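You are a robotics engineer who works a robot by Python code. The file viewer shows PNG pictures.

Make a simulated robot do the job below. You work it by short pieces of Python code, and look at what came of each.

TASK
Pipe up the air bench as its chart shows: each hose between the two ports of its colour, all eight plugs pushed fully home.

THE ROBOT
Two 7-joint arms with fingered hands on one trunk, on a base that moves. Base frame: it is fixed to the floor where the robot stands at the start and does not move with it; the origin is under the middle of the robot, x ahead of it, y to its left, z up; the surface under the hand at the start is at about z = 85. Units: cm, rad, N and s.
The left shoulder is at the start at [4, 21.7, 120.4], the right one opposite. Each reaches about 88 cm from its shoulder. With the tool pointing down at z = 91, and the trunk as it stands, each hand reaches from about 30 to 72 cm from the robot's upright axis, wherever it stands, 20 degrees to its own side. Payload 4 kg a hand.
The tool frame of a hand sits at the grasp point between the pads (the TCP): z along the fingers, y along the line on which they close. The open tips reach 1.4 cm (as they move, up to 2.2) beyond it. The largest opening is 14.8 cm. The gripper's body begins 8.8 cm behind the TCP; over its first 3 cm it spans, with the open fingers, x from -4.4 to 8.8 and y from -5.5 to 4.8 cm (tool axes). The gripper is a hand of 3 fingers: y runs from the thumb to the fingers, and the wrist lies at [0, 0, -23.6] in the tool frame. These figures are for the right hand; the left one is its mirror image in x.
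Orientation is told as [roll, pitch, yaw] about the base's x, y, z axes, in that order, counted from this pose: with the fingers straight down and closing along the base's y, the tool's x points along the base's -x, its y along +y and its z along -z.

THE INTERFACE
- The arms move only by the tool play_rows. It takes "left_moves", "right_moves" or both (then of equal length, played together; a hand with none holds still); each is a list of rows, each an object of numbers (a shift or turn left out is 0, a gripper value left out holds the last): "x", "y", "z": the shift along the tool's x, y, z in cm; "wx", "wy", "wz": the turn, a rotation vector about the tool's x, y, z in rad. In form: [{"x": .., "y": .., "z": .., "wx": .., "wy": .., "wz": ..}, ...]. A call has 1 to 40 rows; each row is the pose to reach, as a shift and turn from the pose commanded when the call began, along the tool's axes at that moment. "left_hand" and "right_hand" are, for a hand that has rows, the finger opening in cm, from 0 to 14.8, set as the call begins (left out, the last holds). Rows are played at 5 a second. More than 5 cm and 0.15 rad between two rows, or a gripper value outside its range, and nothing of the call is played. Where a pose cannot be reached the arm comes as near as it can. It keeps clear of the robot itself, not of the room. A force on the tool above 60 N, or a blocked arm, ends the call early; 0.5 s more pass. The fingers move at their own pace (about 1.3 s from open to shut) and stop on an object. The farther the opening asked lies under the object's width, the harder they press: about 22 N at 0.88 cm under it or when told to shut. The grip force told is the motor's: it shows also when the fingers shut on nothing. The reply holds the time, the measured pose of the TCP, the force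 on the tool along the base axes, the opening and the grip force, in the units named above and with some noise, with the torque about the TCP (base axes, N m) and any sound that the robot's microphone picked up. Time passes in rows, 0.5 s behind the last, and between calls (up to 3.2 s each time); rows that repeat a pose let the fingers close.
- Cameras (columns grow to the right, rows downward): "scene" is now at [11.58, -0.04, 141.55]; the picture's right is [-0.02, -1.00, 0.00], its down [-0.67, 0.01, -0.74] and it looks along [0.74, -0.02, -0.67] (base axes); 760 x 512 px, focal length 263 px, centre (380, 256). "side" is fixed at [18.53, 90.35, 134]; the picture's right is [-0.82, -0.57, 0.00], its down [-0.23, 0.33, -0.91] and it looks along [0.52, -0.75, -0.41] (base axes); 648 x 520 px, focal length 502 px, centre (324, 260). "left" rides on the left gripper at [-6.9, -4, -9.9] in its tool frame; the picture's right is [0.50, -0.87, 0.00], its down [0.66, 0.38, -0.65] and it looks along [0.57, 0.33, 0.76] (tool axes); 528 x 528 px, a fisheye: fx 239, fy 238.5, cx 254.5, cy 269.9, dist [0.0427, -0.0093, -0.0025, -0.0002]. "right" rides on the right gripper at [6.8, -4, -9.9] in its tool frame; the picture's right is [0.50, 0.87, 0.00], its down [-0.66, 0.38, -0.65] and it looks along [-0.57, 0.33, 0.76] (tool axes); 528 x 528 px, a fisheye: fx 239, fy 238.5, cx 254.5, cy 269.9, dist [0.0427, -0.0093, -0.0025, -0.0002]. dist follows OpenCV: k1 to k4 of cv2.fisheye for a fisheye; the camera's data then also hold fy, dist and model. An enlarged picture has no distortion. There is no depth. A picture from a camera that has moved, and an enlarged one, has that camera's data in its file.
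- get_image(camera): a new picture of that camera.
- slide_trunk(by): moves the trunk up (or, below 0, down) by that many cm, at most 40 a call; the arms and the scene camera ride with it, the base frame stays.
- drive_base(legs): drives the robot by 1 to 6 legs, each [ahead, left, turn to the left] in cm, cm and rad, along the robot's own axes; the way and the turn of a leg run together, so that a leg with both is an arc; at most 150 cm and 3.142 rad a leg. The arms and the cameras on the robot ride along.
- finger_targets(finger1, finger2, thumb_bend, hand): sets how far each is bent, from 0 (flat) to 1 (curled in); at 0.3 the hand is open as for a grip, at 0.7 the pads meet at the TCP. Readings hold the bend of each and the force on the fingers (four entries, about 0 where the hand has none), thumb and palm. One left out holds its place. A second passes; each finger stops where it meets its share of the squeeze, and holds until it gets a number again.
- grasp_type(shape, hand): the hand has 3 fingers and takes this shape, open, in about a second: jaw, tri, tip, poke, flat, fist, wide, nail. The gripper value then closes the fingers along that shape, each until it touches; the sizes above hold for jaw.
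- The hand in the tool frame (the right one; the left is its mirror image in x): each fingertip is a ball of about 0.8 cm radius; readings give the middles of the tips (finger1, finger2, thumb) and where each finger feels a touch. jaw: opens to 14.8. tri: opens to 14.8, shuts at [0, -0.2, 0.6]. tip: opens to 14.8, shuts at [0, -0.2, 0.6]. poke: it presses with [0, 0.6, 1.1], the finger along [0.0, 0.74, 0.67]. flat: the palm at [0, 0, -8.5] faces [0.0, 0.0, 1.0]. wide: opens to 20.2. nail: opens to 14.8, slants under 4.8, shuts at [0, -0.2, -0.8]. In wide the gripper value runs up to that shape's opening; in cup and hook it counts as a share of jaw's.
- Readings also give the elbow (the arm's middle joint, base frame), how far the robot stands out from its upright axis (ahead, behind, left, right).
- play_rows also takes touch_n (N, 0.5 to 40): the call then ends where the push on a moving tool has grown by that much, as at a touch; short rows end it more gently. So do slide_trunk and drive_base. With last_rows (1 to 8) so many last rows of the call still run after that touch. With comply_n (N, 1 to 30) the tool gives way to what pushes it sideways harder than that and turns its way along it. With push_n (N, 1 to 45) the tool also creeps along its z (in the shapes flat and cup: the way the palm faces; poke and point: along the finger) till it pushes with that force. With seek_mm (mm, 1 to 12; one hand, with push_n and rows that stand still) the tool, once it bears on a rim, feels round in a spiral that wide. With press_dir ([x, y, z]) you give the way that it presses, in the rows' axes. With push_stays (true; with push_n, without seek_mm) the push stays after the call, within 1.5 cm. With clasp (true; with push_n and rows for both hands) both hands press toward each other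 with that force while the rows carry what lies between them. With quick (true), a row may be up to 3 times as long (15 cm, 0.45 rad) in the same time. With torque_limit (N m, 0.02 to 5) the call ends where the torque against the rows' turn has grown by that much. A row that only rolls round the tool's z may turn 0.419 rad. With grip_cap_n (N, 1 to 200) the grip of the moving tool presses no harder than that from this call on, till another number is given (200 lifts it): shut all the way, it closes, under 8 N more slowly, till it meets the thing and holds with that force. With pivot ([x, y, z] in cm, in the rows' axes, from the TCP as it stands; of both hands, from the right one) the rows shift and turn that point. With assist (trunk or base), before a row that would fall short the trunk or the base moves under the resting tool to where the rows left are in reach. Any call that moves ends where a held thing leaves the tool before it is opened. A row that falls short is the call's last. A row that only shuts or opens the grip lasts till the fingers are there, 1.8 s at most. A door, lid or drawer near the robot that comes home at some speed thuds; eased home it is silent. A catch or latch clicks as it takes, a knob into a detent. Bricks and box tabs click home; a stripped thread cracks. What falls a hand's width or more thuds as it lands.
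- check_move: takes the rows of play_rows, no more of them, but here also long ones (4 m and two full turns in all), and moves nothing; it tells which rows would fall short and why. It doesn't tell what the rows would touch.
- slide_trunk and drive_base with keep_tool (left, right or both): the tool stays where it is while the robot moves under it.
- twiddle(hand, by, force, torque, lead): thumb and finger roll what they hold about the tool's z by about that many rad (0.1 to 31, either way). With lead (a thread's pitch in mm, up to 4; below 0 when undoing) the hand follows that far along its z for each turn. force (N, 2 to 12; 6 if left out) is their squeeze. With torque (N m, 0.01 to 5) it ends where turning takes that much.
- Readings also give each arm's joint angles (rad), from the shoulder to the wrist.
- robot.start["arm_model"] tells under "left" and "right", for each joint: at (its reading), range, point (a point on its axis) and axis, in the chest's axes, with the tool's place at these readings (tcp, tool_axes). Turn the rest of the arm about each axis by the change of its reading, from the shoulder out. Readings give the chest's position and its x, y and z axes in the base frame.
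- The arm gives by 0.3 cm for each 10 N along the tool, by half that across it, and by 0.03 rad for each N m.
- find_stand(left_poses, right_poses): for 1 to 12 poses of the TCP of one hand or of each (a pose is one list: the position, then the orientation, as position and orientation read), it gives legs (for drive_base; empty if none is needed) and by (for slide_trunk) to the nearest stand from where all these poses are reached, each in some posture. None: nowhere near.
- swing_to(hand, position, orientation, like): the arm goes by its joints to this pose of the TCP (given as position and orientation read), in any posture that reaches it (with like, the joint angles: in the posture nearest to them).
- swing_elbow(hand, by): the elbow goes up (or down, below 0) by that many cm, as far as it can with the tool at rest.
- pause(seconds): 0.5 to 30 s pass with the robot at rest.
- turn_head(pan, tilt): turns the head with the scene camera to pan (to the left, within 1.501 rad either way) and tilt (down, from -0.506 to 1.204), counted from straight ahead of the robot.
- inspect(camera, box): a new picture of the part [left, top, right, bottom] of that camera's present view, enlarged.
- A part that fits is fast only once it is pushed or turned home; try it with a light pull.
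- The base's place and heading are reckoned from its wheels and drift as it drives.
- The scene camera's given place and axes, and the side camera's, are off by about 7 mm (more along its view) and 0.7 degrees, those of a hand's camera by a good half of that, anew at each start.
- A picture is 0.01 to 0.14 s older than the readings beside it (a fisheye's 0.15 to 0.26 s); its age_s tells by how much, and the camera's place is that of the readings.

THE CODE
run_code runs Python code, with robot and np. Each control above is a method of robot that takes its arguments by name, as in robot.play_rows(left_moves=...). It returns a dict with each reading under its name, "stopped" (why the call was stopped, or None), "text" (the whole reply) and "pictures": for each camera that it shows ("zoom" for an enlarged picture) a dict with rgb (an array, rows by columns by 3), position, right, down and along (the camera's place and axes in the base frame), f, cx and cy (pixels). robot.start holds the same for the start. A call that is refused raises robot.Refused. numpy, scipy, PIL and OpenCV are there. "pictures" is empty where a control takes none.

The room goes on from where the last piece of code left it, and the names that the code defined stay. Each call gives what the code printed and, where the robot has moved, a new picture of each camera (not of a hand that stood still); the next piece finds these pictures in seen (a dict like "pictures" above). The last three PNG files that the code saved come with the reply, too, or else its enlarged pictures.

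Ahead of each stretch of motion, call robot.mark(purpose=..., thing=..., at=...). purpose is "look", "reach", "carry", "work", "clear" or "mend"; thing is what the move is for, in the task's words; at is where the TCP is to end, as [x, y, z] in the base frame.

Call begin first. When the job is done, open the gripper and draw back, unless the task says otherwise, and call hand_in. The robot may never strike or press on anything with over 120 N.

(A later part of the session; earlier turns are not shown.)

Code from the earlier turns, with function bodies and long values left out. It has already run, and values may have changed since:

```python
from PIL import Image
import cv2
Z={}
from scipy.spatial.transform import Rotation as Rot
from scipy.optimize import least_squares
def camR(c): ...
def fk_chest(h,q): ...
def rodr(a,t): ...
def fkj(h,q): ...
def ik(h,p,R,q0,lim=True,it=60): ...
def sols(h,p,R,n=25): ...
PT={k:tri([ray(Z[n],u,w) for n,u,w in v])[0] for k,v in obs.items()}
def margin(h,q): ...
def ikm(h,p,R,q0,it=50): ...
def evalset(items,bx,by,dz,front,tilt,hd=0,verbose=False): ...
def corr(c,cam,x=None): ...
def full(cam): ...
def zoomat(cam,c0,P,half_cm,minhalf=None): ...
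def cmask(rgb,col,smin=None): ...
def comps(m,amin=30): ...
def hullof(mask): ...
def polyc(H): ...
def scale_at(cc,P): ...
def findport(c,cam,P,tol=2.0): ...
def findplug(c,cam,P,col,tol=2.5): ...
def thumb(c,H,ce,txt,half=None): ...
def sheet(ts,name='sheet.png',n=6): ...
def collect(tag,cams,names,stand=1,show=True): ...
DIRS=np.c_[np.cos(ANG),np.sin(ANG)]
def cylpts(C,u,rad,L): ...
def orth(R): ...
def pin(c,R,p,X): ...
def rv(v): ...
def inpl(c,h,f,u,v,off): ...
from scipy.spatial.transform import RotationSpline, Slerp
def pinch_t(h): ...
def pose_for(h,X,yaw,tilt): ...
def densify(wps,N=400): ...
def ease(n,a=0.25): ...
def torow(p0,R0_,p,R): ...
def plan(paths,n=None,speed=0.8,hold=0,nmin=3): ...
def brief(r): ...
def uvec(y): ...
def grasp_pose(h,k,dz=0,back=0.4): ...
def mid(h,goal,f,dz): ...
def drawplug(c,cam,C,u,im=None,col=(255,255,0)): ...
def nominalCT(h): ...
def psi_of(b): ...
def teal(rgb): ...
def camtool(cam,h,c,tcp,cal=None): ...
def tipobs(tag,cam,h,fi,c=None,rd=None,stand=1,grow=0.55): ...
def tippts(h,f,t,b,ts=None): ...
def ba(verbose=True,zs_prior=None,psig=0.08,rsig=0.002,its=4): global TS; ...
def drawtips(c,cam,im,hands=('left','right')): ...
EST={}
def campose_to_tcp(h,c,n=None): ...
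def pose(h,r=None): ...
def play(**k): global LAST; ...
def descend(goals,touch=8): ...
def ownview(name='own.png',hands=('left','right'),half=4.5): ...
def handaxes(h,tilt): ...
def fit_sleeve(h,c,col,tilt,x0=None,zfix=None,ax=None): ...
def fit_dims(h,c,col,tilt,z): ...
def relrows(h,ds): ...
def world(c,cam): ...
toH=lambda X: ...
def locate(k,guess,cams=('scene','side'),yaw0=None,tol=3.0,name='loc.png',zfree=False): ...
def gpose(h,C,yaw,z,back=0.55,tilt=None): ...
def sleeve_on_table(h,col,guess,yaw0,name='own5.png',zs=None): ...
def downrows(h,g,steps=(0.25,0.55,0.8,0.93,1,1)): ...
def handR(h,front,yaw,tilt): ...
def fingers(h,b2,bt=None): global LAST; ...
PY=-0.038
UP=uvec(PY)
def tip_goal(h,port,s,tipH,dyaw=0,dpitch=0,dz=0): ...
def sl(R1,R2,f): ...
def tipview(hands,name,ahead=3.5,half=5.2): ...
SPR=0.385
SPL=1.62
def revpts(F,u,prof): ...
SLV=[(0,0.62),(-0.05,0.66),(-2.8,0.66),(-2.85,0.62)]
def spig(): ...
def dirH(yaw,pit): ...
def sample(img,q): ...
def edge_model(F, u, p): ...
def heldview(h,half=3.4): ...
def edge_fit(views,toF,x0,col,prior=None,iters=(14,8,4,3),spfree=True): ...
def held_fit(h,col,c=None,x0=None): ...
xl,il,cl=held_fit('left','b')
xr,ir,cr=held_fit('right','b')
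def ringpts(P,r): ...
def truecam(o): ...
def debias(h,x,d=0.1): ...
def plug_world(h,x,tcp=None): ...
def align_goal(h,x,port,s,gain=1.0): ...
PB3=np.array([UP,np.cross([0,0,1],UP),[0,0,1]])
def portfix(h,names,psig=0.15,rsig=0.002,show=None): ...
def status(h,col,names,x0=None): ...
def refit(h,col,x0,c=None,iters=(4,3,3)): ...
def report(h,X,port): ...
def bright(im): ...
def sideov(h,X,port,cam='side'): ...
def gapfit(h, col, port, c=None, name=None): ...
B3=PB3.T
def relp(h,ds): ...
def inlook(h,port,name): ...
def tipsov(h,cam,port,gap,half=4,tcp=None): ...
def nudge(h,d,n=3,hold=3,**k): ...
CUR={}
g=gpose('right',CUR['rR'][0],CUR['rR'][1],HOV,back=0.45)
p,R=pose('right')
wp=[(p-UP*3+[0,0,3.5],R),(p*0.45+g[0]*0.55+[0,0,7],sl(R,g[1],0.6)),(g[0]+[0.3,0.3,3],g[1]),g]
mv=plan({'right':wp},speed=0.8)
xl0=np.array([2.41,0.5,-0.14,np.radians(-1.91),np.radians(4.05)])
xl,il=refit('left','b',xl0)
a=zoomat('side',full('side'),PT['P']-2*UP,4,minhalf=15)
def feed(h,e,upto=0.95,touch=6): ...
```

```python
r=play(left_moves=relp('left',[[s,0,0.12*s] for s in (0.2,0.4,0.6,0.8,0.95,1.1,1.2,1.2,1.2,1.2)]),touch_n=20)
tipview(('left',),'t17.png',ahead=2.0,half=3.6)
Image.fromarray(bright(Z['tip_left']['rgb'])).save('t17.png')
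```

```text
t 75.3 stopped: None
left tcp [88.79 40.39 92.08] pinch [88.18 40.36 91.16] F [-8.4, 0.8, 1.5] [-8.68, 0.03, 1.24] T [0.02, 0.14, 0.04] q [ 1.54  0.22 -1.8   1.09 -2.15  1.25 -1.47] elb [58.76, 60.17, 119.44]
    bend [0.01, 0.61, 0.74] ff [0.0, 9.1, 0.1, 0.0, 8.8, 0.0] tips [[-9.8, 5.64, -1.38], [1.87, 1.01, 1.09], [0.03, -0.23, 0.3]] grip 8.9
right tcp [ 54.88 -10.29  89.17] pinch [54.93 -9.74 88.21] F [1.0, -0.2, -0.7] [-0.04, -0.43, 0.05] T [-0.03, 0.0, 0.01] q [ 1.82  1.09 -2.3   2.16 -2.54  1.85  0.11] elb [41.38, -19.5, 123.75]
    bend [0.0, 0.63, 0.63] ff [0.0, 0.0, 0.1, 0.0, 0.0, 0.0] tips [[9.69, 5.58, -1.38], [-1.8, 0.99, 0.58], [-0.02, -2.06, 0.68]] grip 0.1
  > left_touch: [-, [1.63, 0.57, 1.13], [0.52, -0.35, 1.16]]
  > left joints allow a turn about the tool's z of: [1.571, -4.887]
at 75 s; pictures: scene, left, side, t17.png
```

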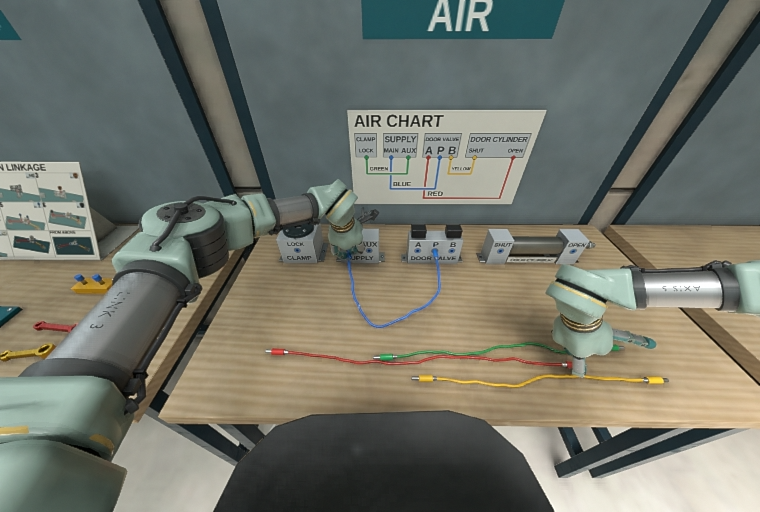

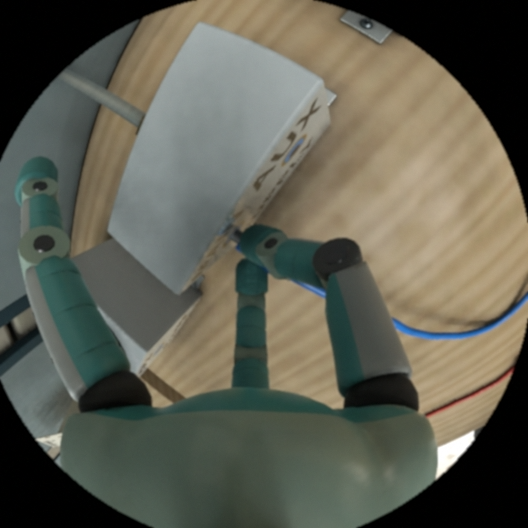

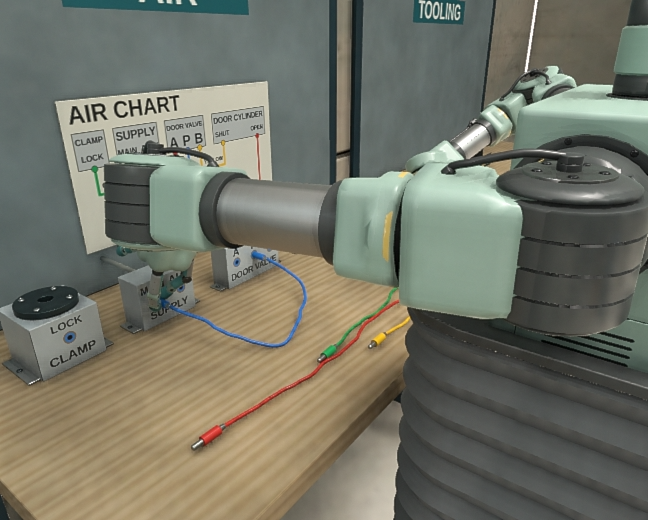

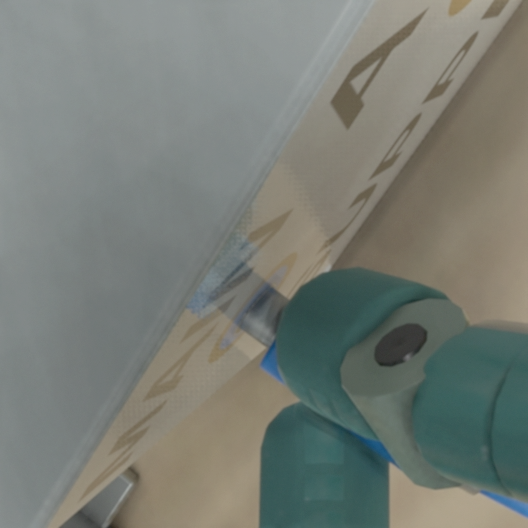

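```python
r=fingers('left',0.615,0.635)
```

```text
t 76.5 stopped: None
left tcp [89.1  40.32 91.88] pinch [88.5  40.29 90.96] F [-0.1, 0.6, 0.4] [-2.25, 0.21, 0.15] T [0.0, -0.04, 0.01] q [ 1.54  0.22 -1.8   1.08 -2.16  1.25 -1.47] elb [58.76, 60.17, 119.44]
    bend [0.01, 0.61, 0.63] ff [0.0, 0.1, 0.0, 0.1, 0.0, 0.1] tips [[-9.8, 5.64, -1.38], [2.23, 1.35, 0.5], [-0.04, -2.04, 0.67]] grip 0.1
right tcp [ 54.95 -10.29  89.14] pinch [55.   -9.74 88.18] F [0.2, -0.7, 0.3] [-0.53, -0.03, 0.14] T [-0.05, -0.01, -0.01] q [ 1.82  1.09 -2.3   2.17 -2.54  1.85  0.11] elb [41.58, -19.56, 123.82]
    bend [0.0, 0.63, 0.63] ff [0.0, 0.1, 0.0, 0.0, 0.0, 0.0] tips [[9.69, 5.58, -1.38], [-1.8, 0.99, 0.58], [-0.02, -2.06, 0.68]] grip 0.1
at 76 s; pictures: scene, left, side
```

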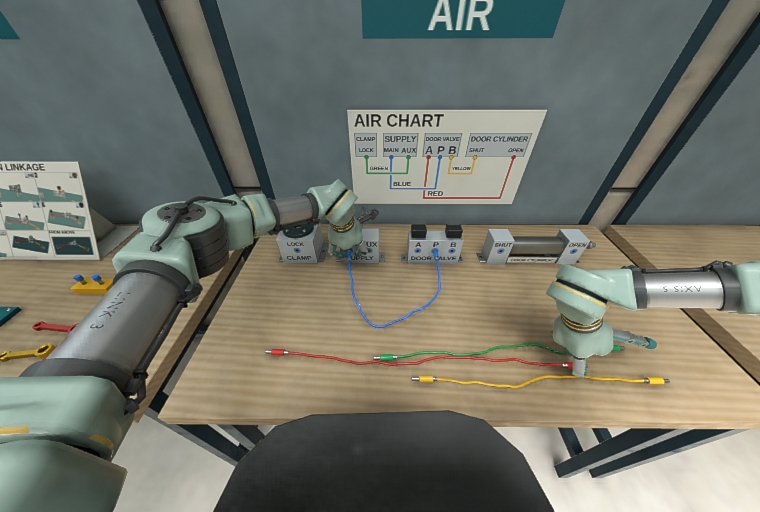

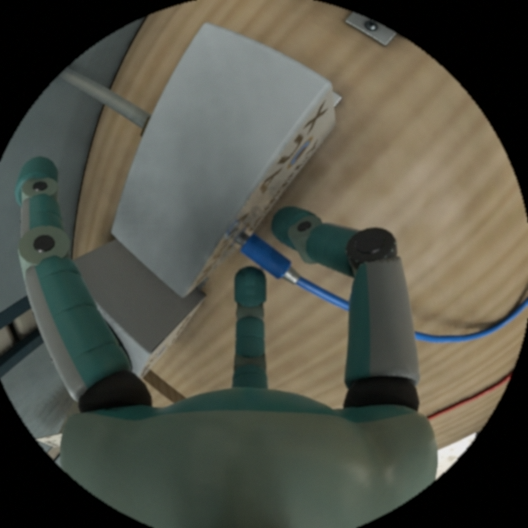

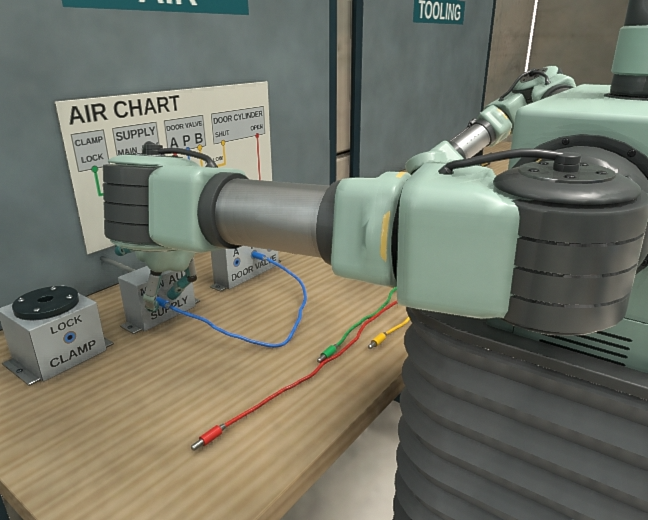

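```python
def inport(h,col,port,gap0=0.6,name=None):
    # fit the plug as it sits in the port; returns the centre of its rear face in the hand's own world estimate
    c0=full(h);tp,tR=campose_to_tcp(h,c0);c=zoomat(h,c0,PT[port]-2*UP,4.0);cc=world(c,h);R=camR(cc);p=cc['position']
    toF=lambda x:(PT[port]+B3@x[:3],B3@dirH(x[3],x[4]));x0=np.array([-gap0,0,0,0,0.02])
    m0=cv2.morphologyEx(cmask(c['rgb'],col),cv2.MORPH_CLOSE,np.ones((3,3),np.uint8));q=pin(c,R,p,np.array([PT[port]-2.2*UP,PT[port]]))
    H=hullof(min(comps(m0,1500),key=lambda a:np.linalg.norm(a[2]-q[0]))[0]);sup=(H@DIRS.T).max(0)
    s=least_squares(lambda v:np.r_[(pin(c,R,p,revpts(*toF(np.r_[v[0],v[1],0,v[2],0.02]),SLV))@DIRS.T).max(0)-sup,v[2]*30],[-gap0,0,0],loss='soft_l1',f_scale=2)
    x1=np.array([s.x[0],s.x[1],0,s.x[2],0.02])
    x,sd,res,ims=edge_fit([(c,R,p)],toF,x1,col,lambda x:np.array([x[2]*25,(x[1])*5,x[3]*15,(x[4]-0.02)*40]),iters=(8,4,3),spfree=False)
    F,u=toF(x);EST[h]=(tp,tR);rear=F-u*2.85
    print(h,'front',x[:3],'dir',np.degrees(x[3:]),'rear-port',PB3@(rear-PT[port]),'pinch-port',PB3@(tp+tR@pinch_t(h)-PT[port]),'res',round(res,2))
    return rear,bright(ims[0])
def capsw(h,p,R,tips=None):
    s=1 if h=='right' else -1;tips=tips or [[-0.35*s,0.9,0.62],[0,-0.35,0.38]];out=[]
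    for f,t in zip(['f2','th'],tips):
        X,_=tippts(h,f,t,0.7);out.append(p+R@X[:-32].reshape(32,9,3)[:,-1].mean(0))
    return np.array(out)
def behind_goal(h,rear,tilt=None,back=1.15,dz=-0.12):
    p,R=pose(h);R2=R if tilt is None else handR(h,'f1',PY,np.radians(tilt));m=capsw(h,np.zeros(3),R2).mean(0)
    lat=0.17 if h=='left' else -0.17
    return rear+B3@[-back,lat,dz]-m,R2
rear,im=inport('left','b','MAIN');Image.fromarray(im).save('i1.png')
g=behind_goal('left',rear);print(PB3@(g[0]-pose('left')[0]),[PB3@(c-PT['MAIN']) for c in capsw('left',*g)])
```

```text
left front [-0.45 -0.41  0.39] dir [1.42 1.75] rear-port [-3.3  -0.48  0.3 ] pinch-port [-1.58 -0.7   0.54] res 0.36
[-3.61  0.03 -0.66] [array([-4.28,  0.48,  0.1 ]), array([-4.62, -1.11,  0.25])]
at 76 s; pictures: i1.png
```

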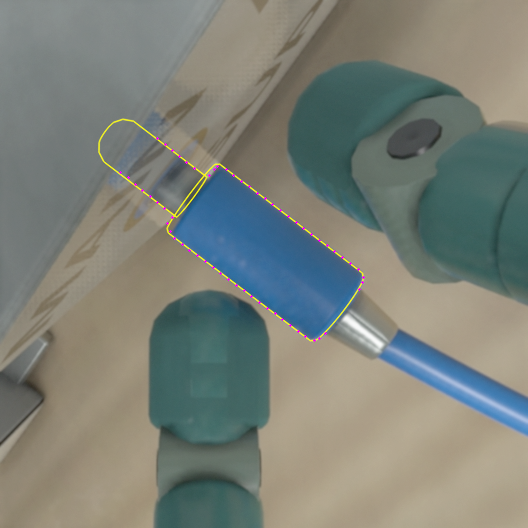

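```python
DIM=dict(r=0.66,L=2.85)
def setdim(r,L):
    global SLV
    DIM.update(r=r,L=L);SLV=[(0,r-0.04),(-0.05,r),(-L+0.05,r),(-L,r-0.04)]
def edge_model(F,u,p):
    out=[];r_,L_=DIM['r'],DIM['L']
    v=p-F;v=v-u*(v@u);dist=np.linalg.norm(v);v=v/dist;w=np.cross(u,v)
    for part,rad,ss in [(0,r_,np.linspace(-L_+0.15,-0.15,18)),(1,SPR,np.linspace(0.25,SPL-0.35,8))]:
        ca=rad/dist;sa=np.sqrt(1-ca*ca)
        for sg in(1,-1):
            n=v*ca+sg*w*sa
            for s in ss: out.append((part,F+u*s+n*rad,n))
    for s0,sgn in [(0,1),(-L_,-1)]:
        facing=((p-(F+u*s0))@u)*sgn>0
        for a in np.radians([-68,-58,-48,48,58,68]):
            out.append((2,F+u*s0+((-v if facing else v)*np.cos(a)+w*np.sin(a))*(r_-0.03),u*sgn))
    for a in (-0.12,0,0.12):
        facing=((p-(F+u*SPL))@u)>0
        out.append((3,F+u*(SPL-0.02)+w*a+(-v if facing else v)*0.2,u))
    return out
def dimfit(cam,P,u0,col,half,fixz=True):
    c=zoomat(cam,full(cam),P-u0*1.4,half,minhalf=10);cc=world(c,cam);R=camR(cc);p=cc['position'];w=np.cross([0,0,1],u0)
    def toF(x):
        setdim(x[4],x[5]);return P+u0*x[0]+w*x[1],np.array([u0,w,[0,0,1]]).T@dirH(x[2],x[3])
    x,sd,res,ims=edge_fit([(c,R,p)],toF,[0,0,0,0,0.68,2.9],col,lambda x:np.array([x[3]*200]),iters=(10,5,3),spfree=False)
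    print(cam,col,np.round(x,3).tolist(),np.round(sd[4:],3).tolist(),round(res,2),'px/cm',round(scale_at(cc,P)));return bright(ims[0][:512,:528])
ims=[dimfit('side',PT['P']-0.15*UP,UP,'b',3.5),dimfit('left',PT['MAIN']-0.55*UP,UP,'b',4.0)]
for k in ['rL','yL']:
    C_,y_=CUR[k];ims.append(dimfit('side',C_+uvec(y_)*1.45,uvec(y_),k[0],3.5));dimfit('scene',C_+uvec(y_)*1.45,uvec(y_),k[0],3.5)
C_,y_=CUR['gR'];dimfit('right',C_+uvec(y_)*1.45,uvec(y_),'g',3.5)
Image.fromarray(np.hstack(ims[:3])).save('d1.png')
```

```text
side b [0.07, 0.017, -0.011, 0.0, 0.688, 2.949] [0.002, 0.02] 0.28 px/cm 72
left b [0.031, -0.208, 0.041, 0.0, 0.68, 2.846] [0.002, 0.013] 0.26 px/cm 62
side r [-0.03, -0.005, -0.0, -0.001, 0.691, 2.854] [0.002, 0.008] 0.21 px/cm 83
scene r [-0.043, -0.006, -0.0, -0.0, 0.688, 2.865] [0.002, 0.008] 0.2 px/cm 69
side y [0.117, -0.018, -0.008, -0.008, 0.688, 2.904] [0.002, 0.028] 0.14 px/cm 77
scene y [-0.001, -0.011, 0.001, 0.001, 0.689, 2.866] [0.002, 0.008] 0.17 px/cm 75
right g [-0.168, -0.053, 0.004, 0.001, 0.693, 2.867] [0.002, 0.018] 0.3 px/cm 51
at 76 s; pictures: d1.png
```

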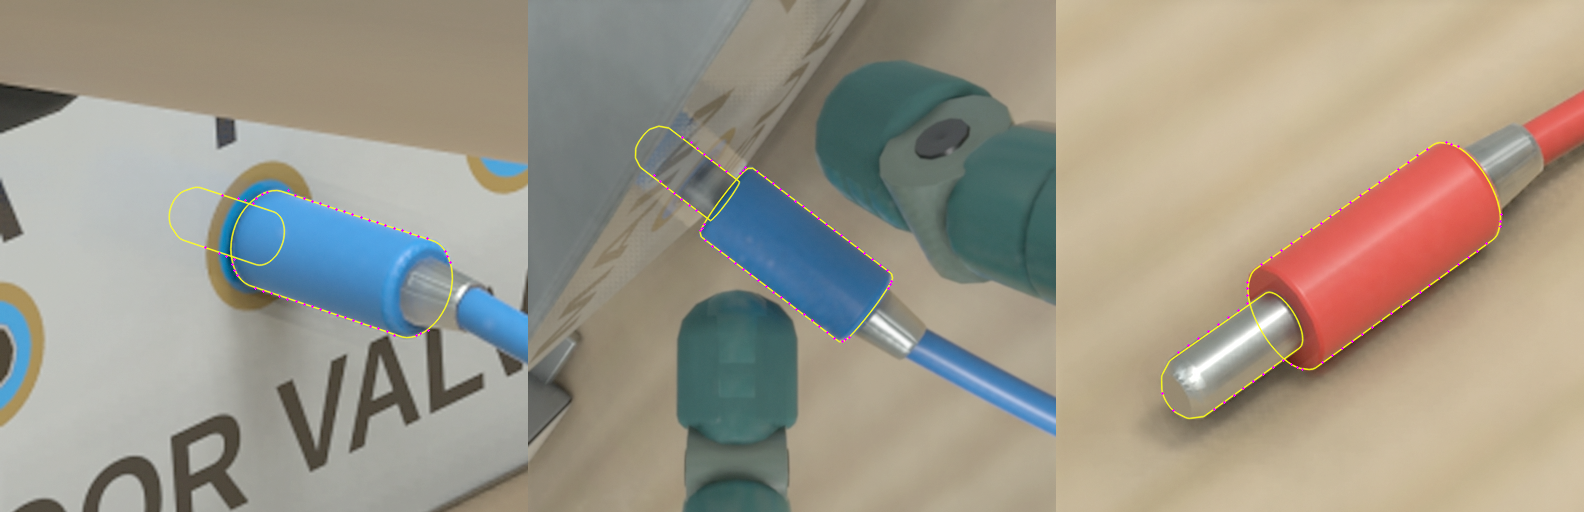

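```python
setdim(0.688,2.86)
def spfit(cam,P,u0,col,half):
    c=zoomat(cam,full(cam),P,half,minhalf=10);cc=world(c,cam);R=camR(cc);p=cc['position'];w=np.cross([0,0,1],u0)
    def toF(x):
        global SPR,SPL
        SPR,SPL=x[3],x[4];return P+u0*x[0]+w*x[1],np.array([u0,w,[0,0,1]]).T@dirH(x[2],0)
    x,sd,res,ims=edge_fit([(c,R,p)],toF,[0,0,0,0.39,1.62],col,None,iters=(10,5,3));print(cam,col,np.round(x,3).tolist(),round(res,2))
for k,cam in [('rL','scene'),('yL','scene'),('rL','side'),('gR','right')]:
    C_,y_=CUR[k];spfit(cam,C_+uvec(y_)*1.43,uvec(y_),k[0],3.5)
SPR,SPL=0.393,1.6
rear,im=inport('left','b','MAIN')
g=behind_goal('left',rear);print(PB3@(g[0]-pose('left')[0]),[PB3@(c-PT['MAIN']) for c in capsw('left',*g)])
for h,c_ in [('left',cl),('right',cr)]: pass
```

```text
scene r [-0.024, -0.005, 0.0, 0.391, 1.491] 0.21
scene y [0.019, -0.018, -0.003, 0.397, 1.569] 0.19
side r [-0.015, -0.007, -0.003, 0.398, 1.623] 0.16
right g [-0.15, -0.046, 0.009, 0.364, 1.637] 0.47
left front [-0.5  -0.2  -0.02] dir [0.41 3.83] rear-port [-3.34 -0.22 -0.21] pinch-port [-1.58 -0.7   0.54] res 0.2
[-3.65  0.3  -1.17] [array([-4.32,  0.75, -0.41]), array([-4.66, -0.84, -0.26])]
at 76 s; pictures: 507_zoom.png, 509_zoom.png, 511_zoom.png
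```

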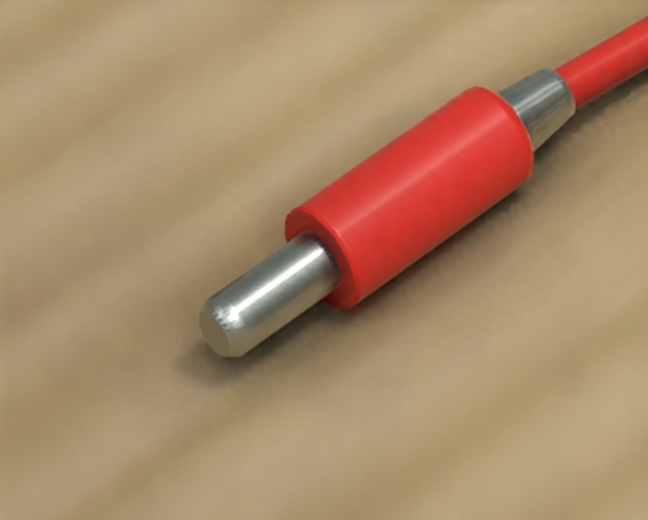

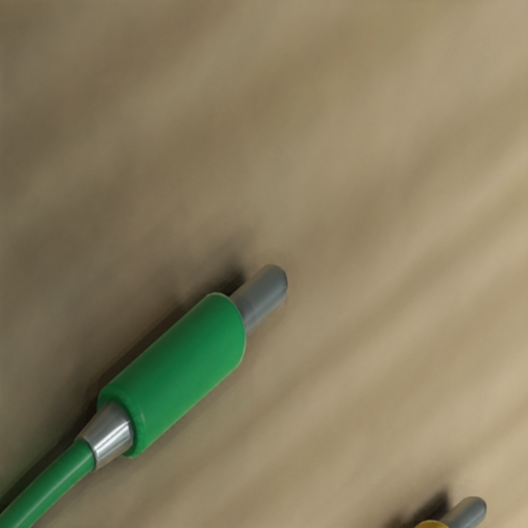

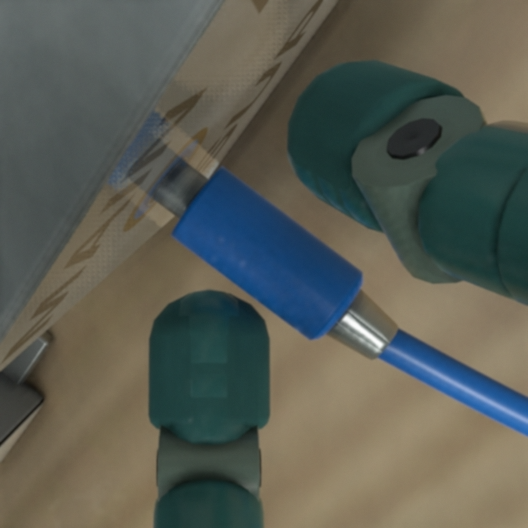

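```python
def backrows(h,g):
    p,R=pose(h);d=PB3@(g[0]-p);S=Slerp([0,1],Rot.from_matrix([R,g[1]]))
    return [torow(p,R,p+B3@(d*f),S(f[2]).as_matrix()) for f in np.array([[0.1,0.6,0.03],[0.35,1,0.2],[0.65,1,0.55],[0.9,1,0.88],[1,1,1]])]
robot.mark(purpose='work',thing='blue plug into SUPPLY MAIN',at=[float(v) for v in g[0]])
r=play(left_moves=backrows('left',g))
r=fingers('left',0.70,0.715)
```

```text
t 78.0 stopped: None
left tcp [85.38 40.76 90.66] pinch [84.78 40.73 89.74] F [-0.5, 0.3, -0.7]  T [-0.01, 0.0, 0.02] q [ 1.55  0.3  -1.83  1.31 -2.25  1.26 -1.29] elb [58.36, 62.98, 119.51]
    bend [0.01, 0.61, 0.63] ff [0.0, 0.1, 0.0, 0.0, 0.1, 0.0] tips [[-9.8, 5.64, -1.38], [2.23, 1.35, 0.5], [-0.04, -2.04, 0.67]] grip 0.1
right tcp [ 54.94 -10.29  89.14] pinch [54.99 -9.74 88.18] F [-0.1, -0.4, 0.4]  T [0.02, 0.01, -0.01] q [ 1.82  1.09 -2.3   2.17 -2.54  1.85  0.11] elb [41.13, -19.54, 123.47]
    bend [0.0, 0.63, 0.63] ff [0.0, 0.1, 0.0, 0.1, 0.1, 0.0] tips [[9.69, 5.58, -1.38], [-1.8, 0.99, 0.58], [-0.02, -2.06, 0.68]] grip 0.1
  > left joints allow a turn about the tool's z of: [1.745, -4.712]
t 78.8 stopped: None
left tcp [85.33 40.77 90.65] pinch [84.73 40.74 89.73] F [-0.7, 0.8, 0.6] [-0.56, 0.24, 0.06] T [0.0, -0.02, 0.0] q [ 1.55  0.3  -1.83  1.32 -2.25  1.26 -1.29] elb [58.52, 63.26, 119.49]
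    bend [0.01, 0.66, 0.7] ff [0.0, 0.0, 0.0, 0.0, 0.0, 0.0] tips [[-9.8, 5.64, -1.38], [1.3, 0.65, 0.83], [-0.04, -0.81, 0.6]] grip 0.0
right tcp [ 54.93 -10.29  89.15] pinch [54.98 -9.74 88.19] F [0.3, 0.0, 1.0] [0.16, 0.0, 0.02] T [-0.01, 0.01, 0.0] q [ 1.82  1.09 -2.3   2.17 -2.54  1.85  0.11] elb [41.31, -19.49, 123.69]
    bend [0.0, 0.63, 0.63] ff [0.0, 0.1, 0.1, 0.0, 0.0, 0.1] tips [[9.69, 5.58, -1.38], [-1.8, 0.99, 0.58], [-0.02, -2.06, 0.68]] grip 0.2
at 79 s; pictures: scene, left, side
```

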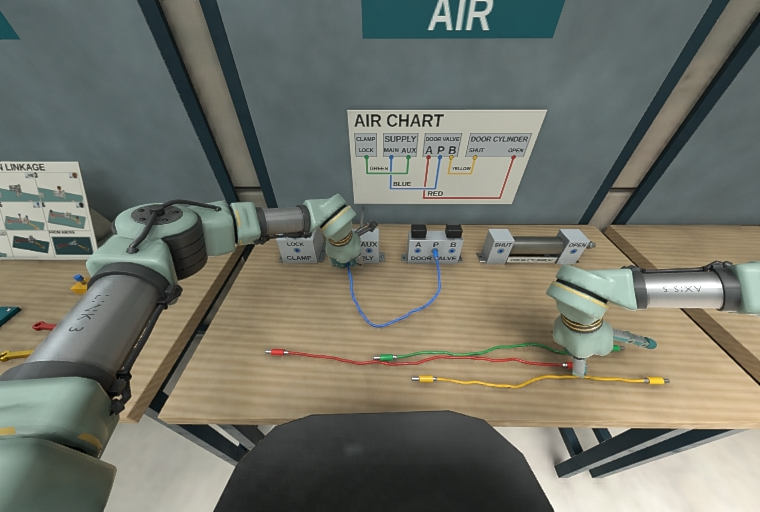

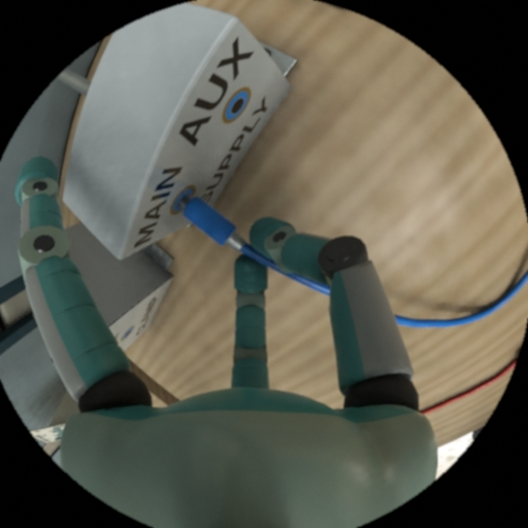

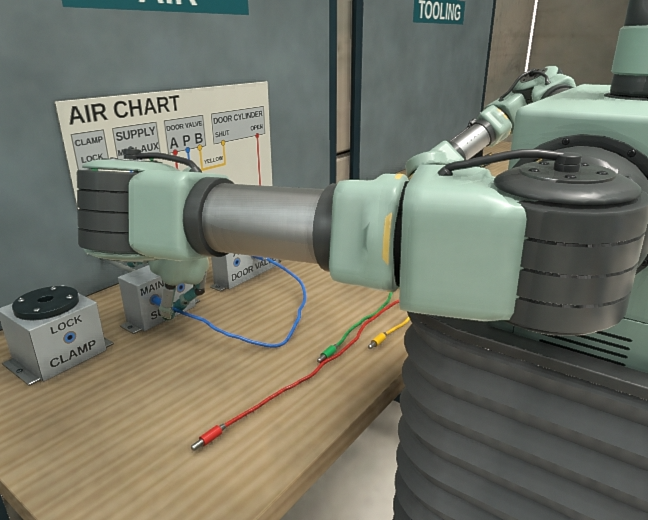

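```python
ts=portfix('left',['AUX']);p,R=EST['left'];print('pinch',PB3@(p+R@pinch_t('left')-PT['MAIN']))
Image.fromarray(np.hstack([tipsov('left','left','MAIN',0.5)[:520],tipsov('left','side','MAIN',0.5,tcp=EST['left'])])).save('t18.png')
```

```text
left ports ['AUX'] pose fix [ 0.14  0.06 -0.02] [ 0.1  -0.36  0.04] res 0.25
pinch [-5.36 -0.33 -0.65]
f2 cap centre [-5.38  0.98 -0.99]
th cap centre [-5.01 -1.26 -0.51]
at 79 s; pictures: t18.png
```

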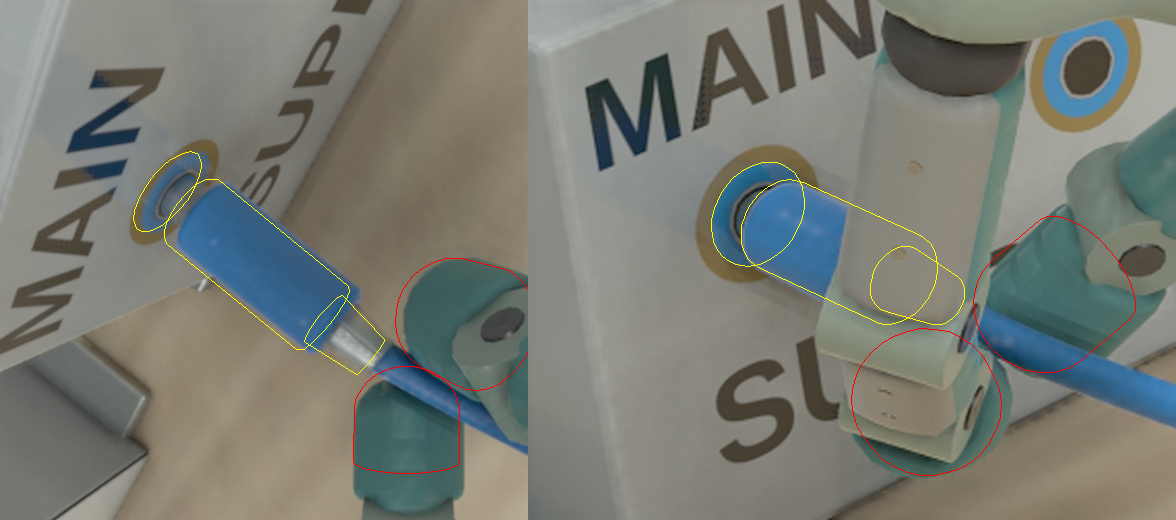

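```python
EST.clear()
r=play(left_moves=relp('left',[[0.3,0.05,0.1],[0.6,0.1,0.2],[0.85,0.1,0.27],[1.05,0.1,0.3],[1.2,0.1,0.3],[1.3,0.1,0.3],[1.3,0.1,0.3],[1.3,0.1,0.3]]),touch_n=8)
ts=portfix('left',['AUX']);p,R=EST['left'];print('pinch',PB3@(p+R@pinch_t('left')-PT['MAIN']))
Image.fromarray(np.hstack([tipsov('left','left','MAIN',0.5)[:520],tipsov('left','side','MAIN',0.5,tcp=EST['left'])])).save('t19.png')
```

```text
t 81.4 stopped: stopped in row 8 (left hand): the force on the tool changed by as much as was asked; the commanded pose now lies on the row's line, as far along as the tool got
left tcp [86.33 40.95 90.83] pinch [85.72 40.92 89.91] F [-0.5, 1.4, -1.9] [-7.83, -0.49, -2.17] T [0.01, 0.01, 0.0] q [ 1.54  0.28 -1.82  1.25 -2.21  1.25 -1.35] elb [58.48, 62.68, 119.78]
    bend [0.01, 0.7, 0.69] ff [0.0, 0.7, 0.0, 0.0, 1.0, 0.0] tips [[-9.8, 5.64, -1.38], [0.9, 0.28, 0.64], [0.01, -0.88, 0.44]] grip 0.9
right tcp [ 54.97 -10.26  89.14] pinch [55.02 -9.71 88.18] F [-0.3, -0.7, 0.3] [0.18, 0.19, -0.27] T [-0.01, -0.05, -0.03] q [ 1.82  1.09 -2.3   2.17 -2.54  1.85  0.11] elb [41.16, -19.63, 123.72]
    bend [0.0, 0.63, 0.63] ff [0.1, 0.1, 0.1, 0.0, 0.0, 0.0] tips [[9.69, 5.58, -1.38], [-1.8, 0.99, 0.58], [-0.02, -2.06, 0.68]] grip 0.1
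  > left_touch: [-, [0.11, 0.42, 0.68], [-0.3, -0.27, 0.47]]
  > left joints allow a turn about the tool's z of: [1.745, -4.712]
  > stopped in row 8 (left hand): the force on the tool changed by as much as was asked; the commanded pose now lies on the row's line, as far along as the tool got
left ports ['AUX'] pose fix [ 0.04 -0.   -0.01] [-0.01 -0.   -0.07] res 0.2
pinch [-4.43 -0.28 -0.61]
f2 cap centre [-4.26  0.59 -0.7 ]
th cap centre [-4.11 -1.18 -0.37]
at 81 s; pictures: scene, left, side, t19.png
```

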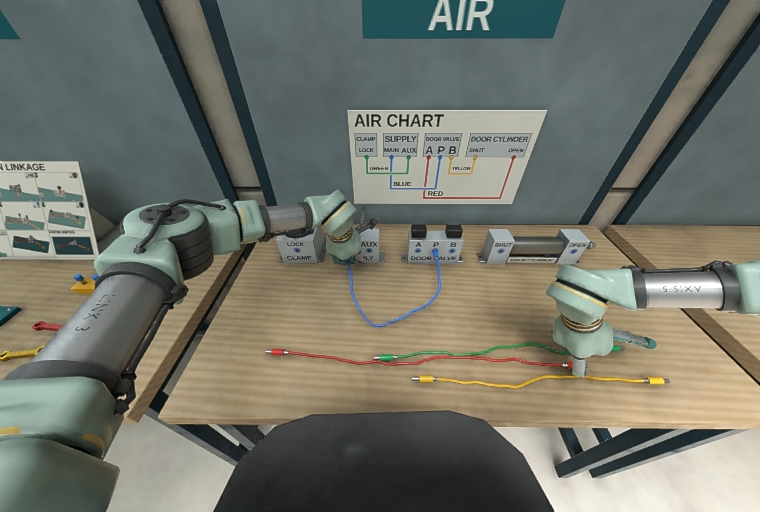

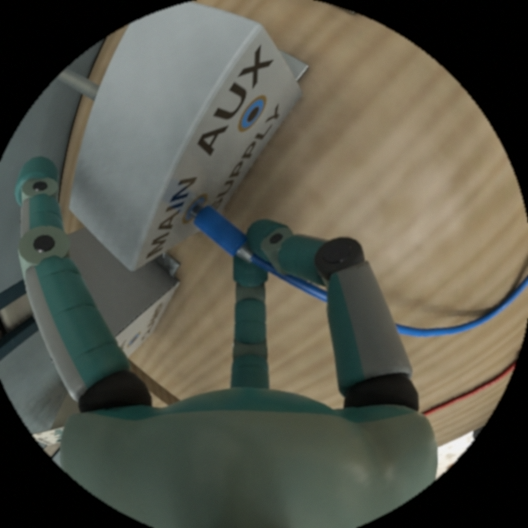

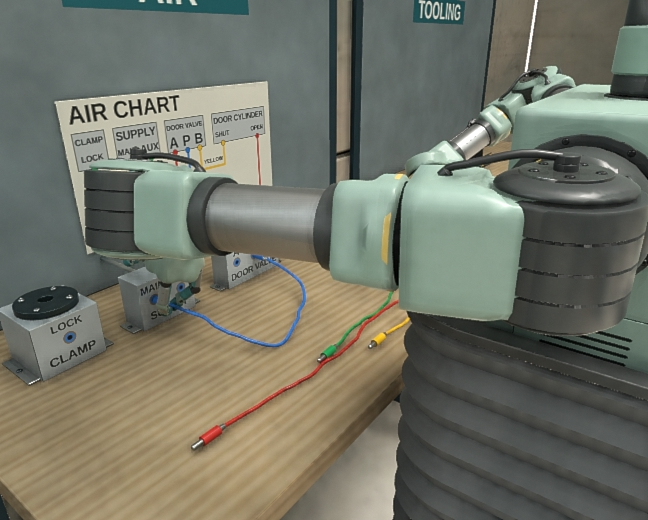

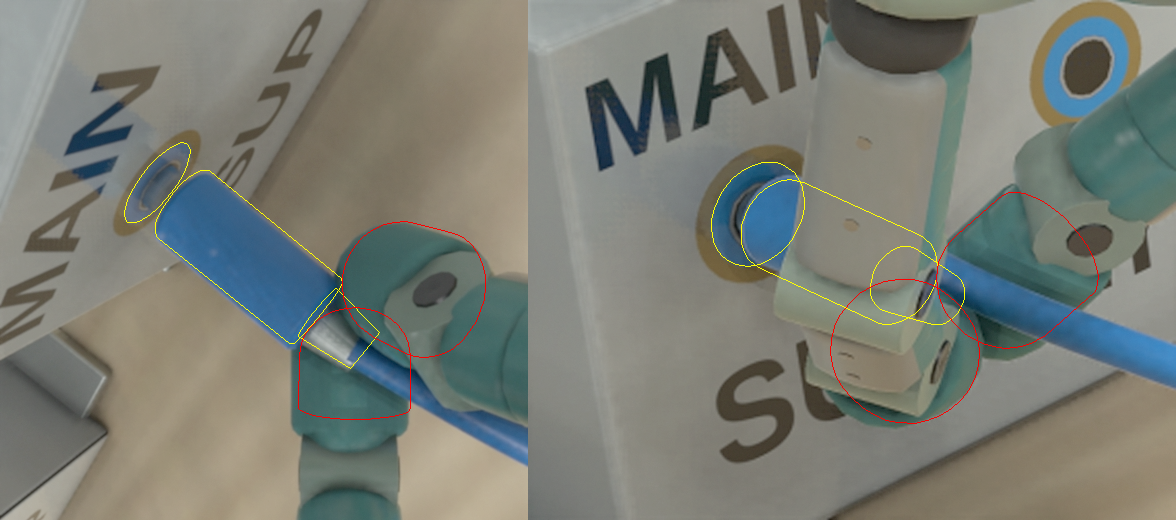

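```python
EST.clear()
r=play(left_moves=relp('left',[[s,0.05*s,0.05*s] for s in (0.2,0.4,0.6,0.8,0.95,1.1,1.2,1.2,1.2,1.2)]),touch_n=24)
Image.fromarray(np.hstack([tipsov('left','left','MAIN',0.1)[:520],tipsov('left','side','MAIN',0.1)])).save('t20.png')
```

```text
t 84.0 stopped: None
left tcp [87.74 40.93 90.72] pinch [87.13 40.9  89.8 ] F [0.9, -1.1, -6.8] [-1.95, -0.91, -6.11] T [0.0, -0.01, -0.03] q [ 1.54  0.26 -1.81  1.18 -2.19  1.24 -1.4 ] elb [59.02, 61.47, 119.32]
    bend [0.01, 0.67, 0.7] ff [0.0, 6.6, 0.0, 0.1, 7.7, 0.0] tips [[-9.8, 5.64, -1.38], [1.22, 0.36, 0.62], [0.07, -0.89, 0.74]] grip 7.0
right tcp [ 54.98 -10.39  89.13] pinch [55.03 -9.84 88.18] F [-0.4, 0.0, 0.2] [0.02, -0.26, -0.22] T [0.03, 0.03, 0.02] q [ 1.82  1.09 -2.3   2.17 -2.54  1.85  0.11] elb [41.12, -19.61, 123.97]
    bend [0.0, 0.63, 0.63] ff [0.1, 0.0, 0.0, 0.0, 0.0, 0.1] tips [[9.69, 5.58, -1.38], [-1.8, 0.99, 0.58], [-0.02, -2.06, 0.68]] grip 0.2
  > left_touch: [-, [0.96, 0.16, 0.35], [0.11, -0.66, 0.09]]
  > left joints allow a turn about the tool's z of: [1.745, -4.712]
f2 cap centre [-3.01  0.77 -0.77]
th cap centre [-2.57 -1.21 -0.66]
at 84 s; pictures: scene, left, side, t20.png
```

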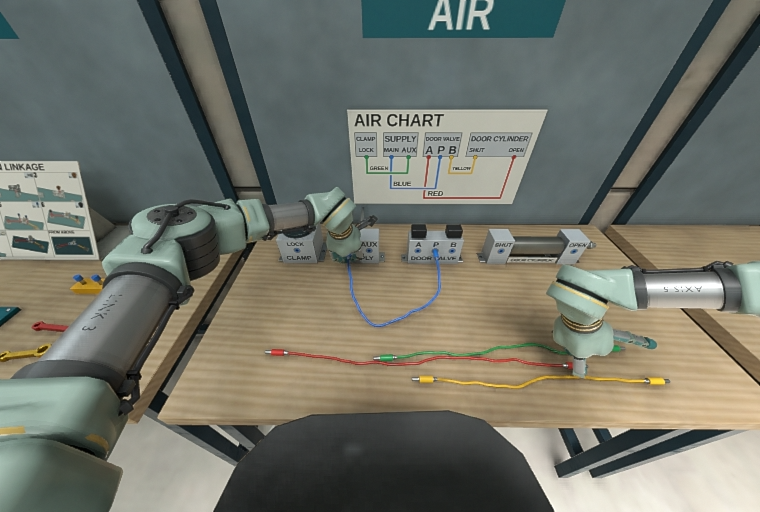

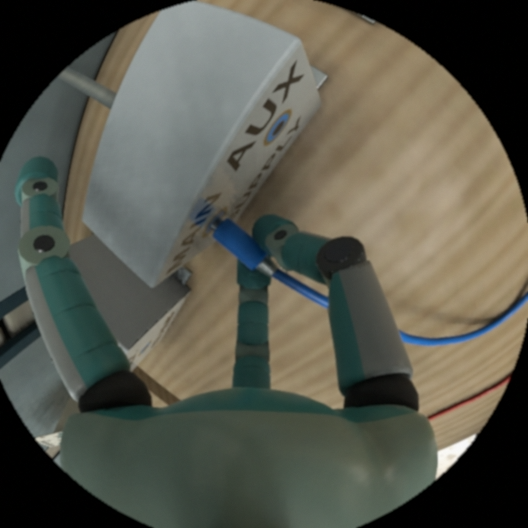

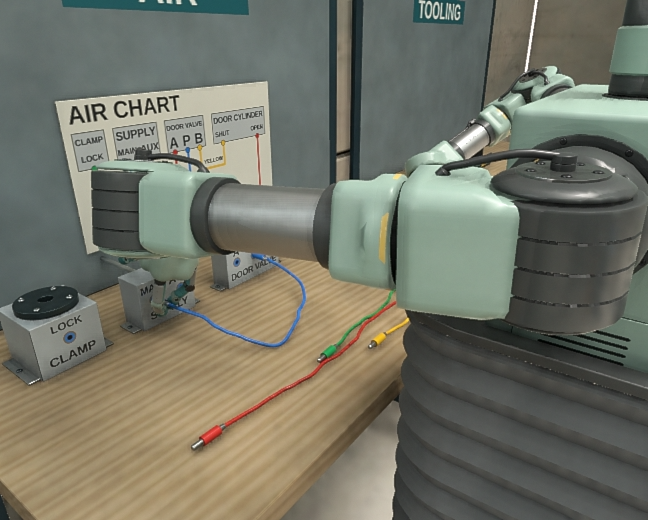

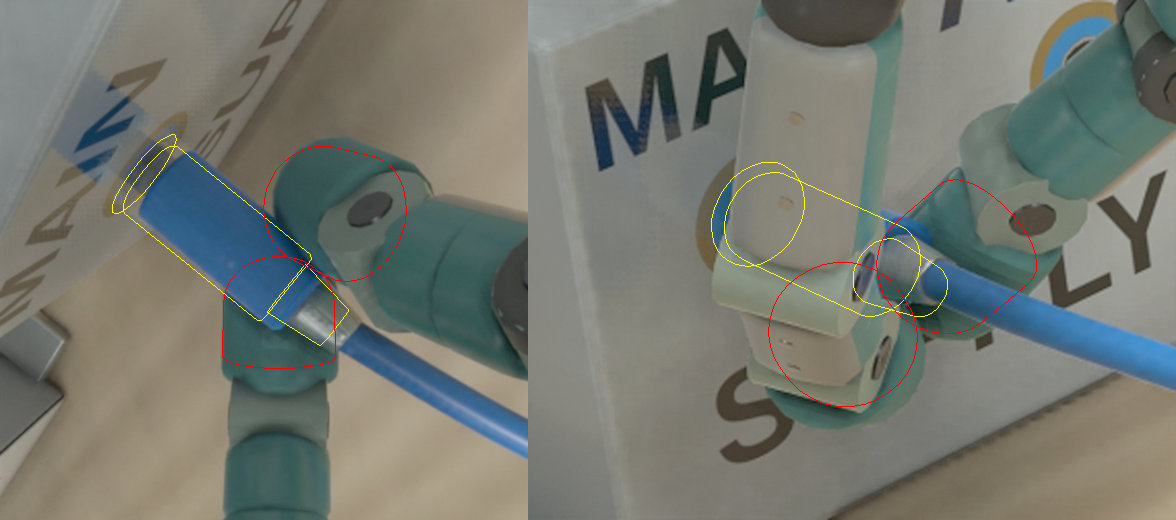

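```python
robot.mark(purpose='mend',thing='blue plug in SUPPLY MAIN',at=[85.5,40.8,91.9])
r=fingers('left',0.62)
```

```text
t 85.2 stopped: None
left tcp [87.45 40.86 91.05] pinch [86.84 40.83 90.13] F [0.2, 0.1, 0.2] [0.16, -0.14, -1.81] T [0.01, -0.01, 0.01] q [ 1.54  0.26 -1.81  1.18 -2.19  1.24 -1.4 ] elb [58.51, 61.5, 119.45]
    bend [0.01, 0.62, 0.62] ff [0.0, 0.1, 0.1, 0.0, 0.0, 0.0] tips [[-9.8, 5.64, -1.38], [1.96, 1.1, 0.62], [-0.04, -2.32, 0.62]] grip 0.0
right tcp [ 54.99 -10.35  89.16] pinch [55.04 -9.8  88.21] F [0.4, -0.1, 0.1] [0.04, -0.04, 0.05] T [-0.02, 0.01, -0.04] q [ 1.82  1.09 -2.3   2.17 -2.54  1.85  0.11] elb [41.24, -19.69, 123.88]
    bend [0.0, 0.63, 0.63] ff [0.0, 0.0, 0.0, 0.0, 0.0, 0.0] tips [[9.69, 5.58, -1.38], [-1.8, 0.99, 0.58], [-0.02, -2.06, 0.68]] grip 0.1
at 85 s; pictures: scene, left, side
```

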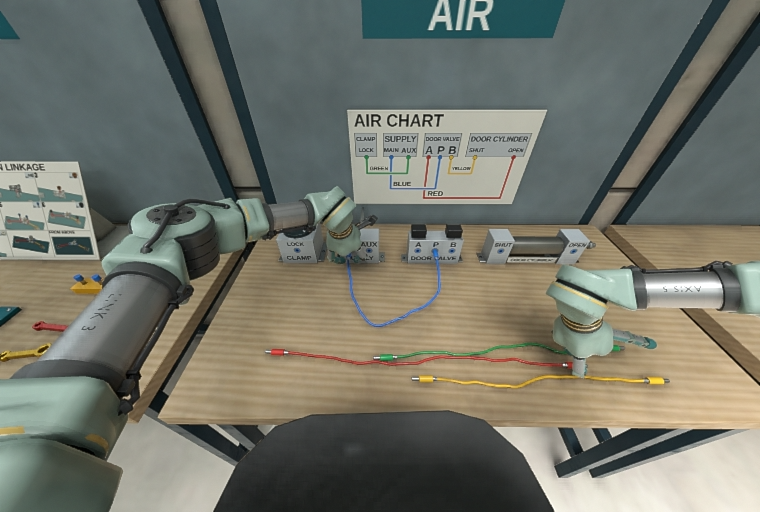

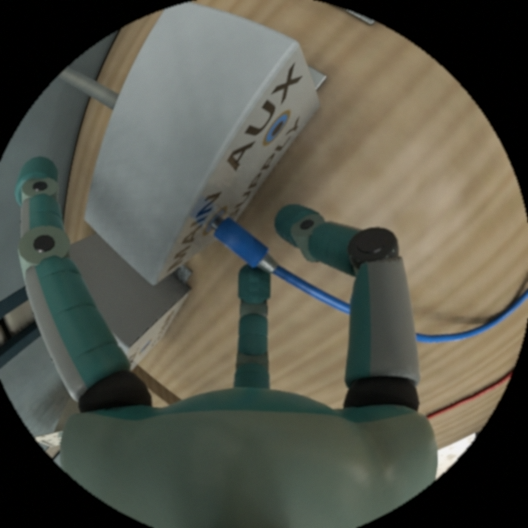

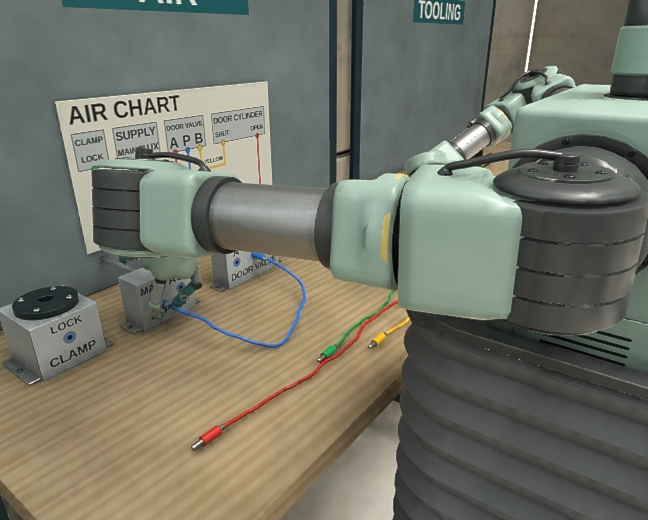

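```python
rear,im=inport('left','b','MAIN',0.5);Image.fromarray(im).save('i2.png')
g=behind_goal('left',rear,back=1.25,dz=1.05);print(PB3@(g[0]-pose('left')[0]),[PB3@(c-rear) for c in capsw('left',*g)])
```

```text
left front [-0.47 -0.05 -0.13] dir [ 2.54 -4.9 ] rear-port [-3.3  -0.18  0.12] pinch-port [-3.1  -0.3  -0.47] res 0.3
[-2.2  -0.07  1.34] [array([-1.08,  0.97,  0.97]), array([-1.42, -0.63,  1.13])]
at 85 s; pictures: i2.png
```

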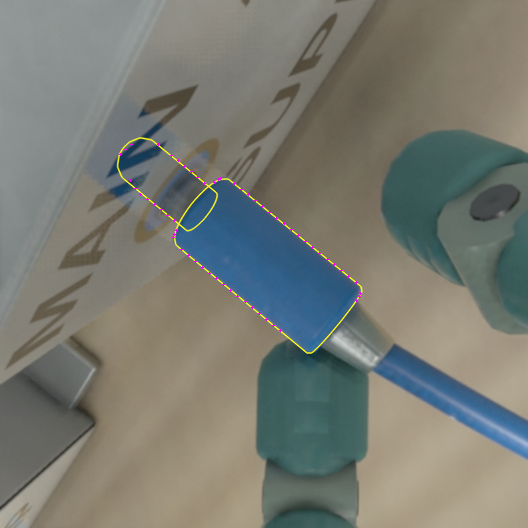

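```python
def uprows(h,g):
    p,R=pose(h);d=PB3@(g[0]-p);S=Slerp([0,1],Rot.from_matrix([R,g[1]]))
    return [torow(p,R,p+B3@(d*f),S(f[0]).as_matrix()) for f in np.array([[0.15,0.5,0.15],[0.5,1,0.5],[0.85,1,0.85],[1,1,1]])]
r=play(left_moves=uprows('left',g))
r=fingers('left',0.705,0.72)
```

```text
t 86.4 stopped: None
left tcp [85.37 40.99 92.23] pinch [84.76 40.96 91.31] F [0.6, -0.7, -1.0]  T [-0.03, 0.01, 0.01] q [ 1.58  0.31 -1.83  1.32 -2.22  1.28 -1.31] elb [57.93, 63.31, 120.61]
    bend [0.01, 0.62, 0.62] ff [0.1, 0.0, 0.0, 0.1, 0.0, 0.0] tips [[-9.8, 5.64, -1.38], [1.96, 1.1, 0.62], [-0.04, -2.32, 0.62]] grip 0.1
right tcp [ 55.   -10.36  89.16] pinch [55.05 -9.81 88.21] F [0.3, -0.6, 0.5]  T [0.0, -0.01, -0.02] q [ 1.82  1.09 -2.3   2.17 -2.54  1.85  0.11] elb [41.24, -19.69, 123.88]
    bend [0.0, 0.63, 0.63] ff [0.0, 0.1, 0.0, 0.0, 0.0, 0.0] tips [[9.69, 5.58, -1.38], [-1.8, 0.99, 0.58], [-0.02, -2.06, 0.68]] grip 0.1
  > left joints allow a turn about the tool's z of: [1.745, -4.712]
t 87.2 stopped: None
left tcp [85.37 41.   92.21] pinch [84.76 40.97 91.29] F [-0.3, -0.2, -0.2] [-0.08, -0.19, 0.09] T [0.01, 0.01, -0.01] q [ 1.58  0.31 -1.83  1.32 -2.22  1.28 -1.32] elb [57.93, 63.31, 120.61]
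    bend [0.01, 0.68, 0.72] ff [0.0, 0.1, 0.1, 0.0, 0.0, 0.0] tips [[-9.8, 5.64, -1.38], [0.87, 0.5, 0.75], [0.03, -0.54, 0.39]] grip 0.0
right tcp [ 55.   -10.36  89.16] pinch [55.05 -9.81 88.21] F [0.3, 0.5, -0.1] [0.21, -0.14, 0.07] T [0.03, 0.0, -0.03] q [ 1.82  1.09 -2.3   2.17 -2.54  1.85  0.11] elb [41.24, -19.69, 123.88]
    bend [0.0, 0.63, 0.63] ff [0.1, 0.0, 0.0, 0.1, 0.1, 0.0] tips [[9.69, 5.58, -1.38], [-1.8, 0.99, 0.58], [-0.02, -2.06, 0.68]] grip 0.1
at 87 s; pictures: scene, left, side
```

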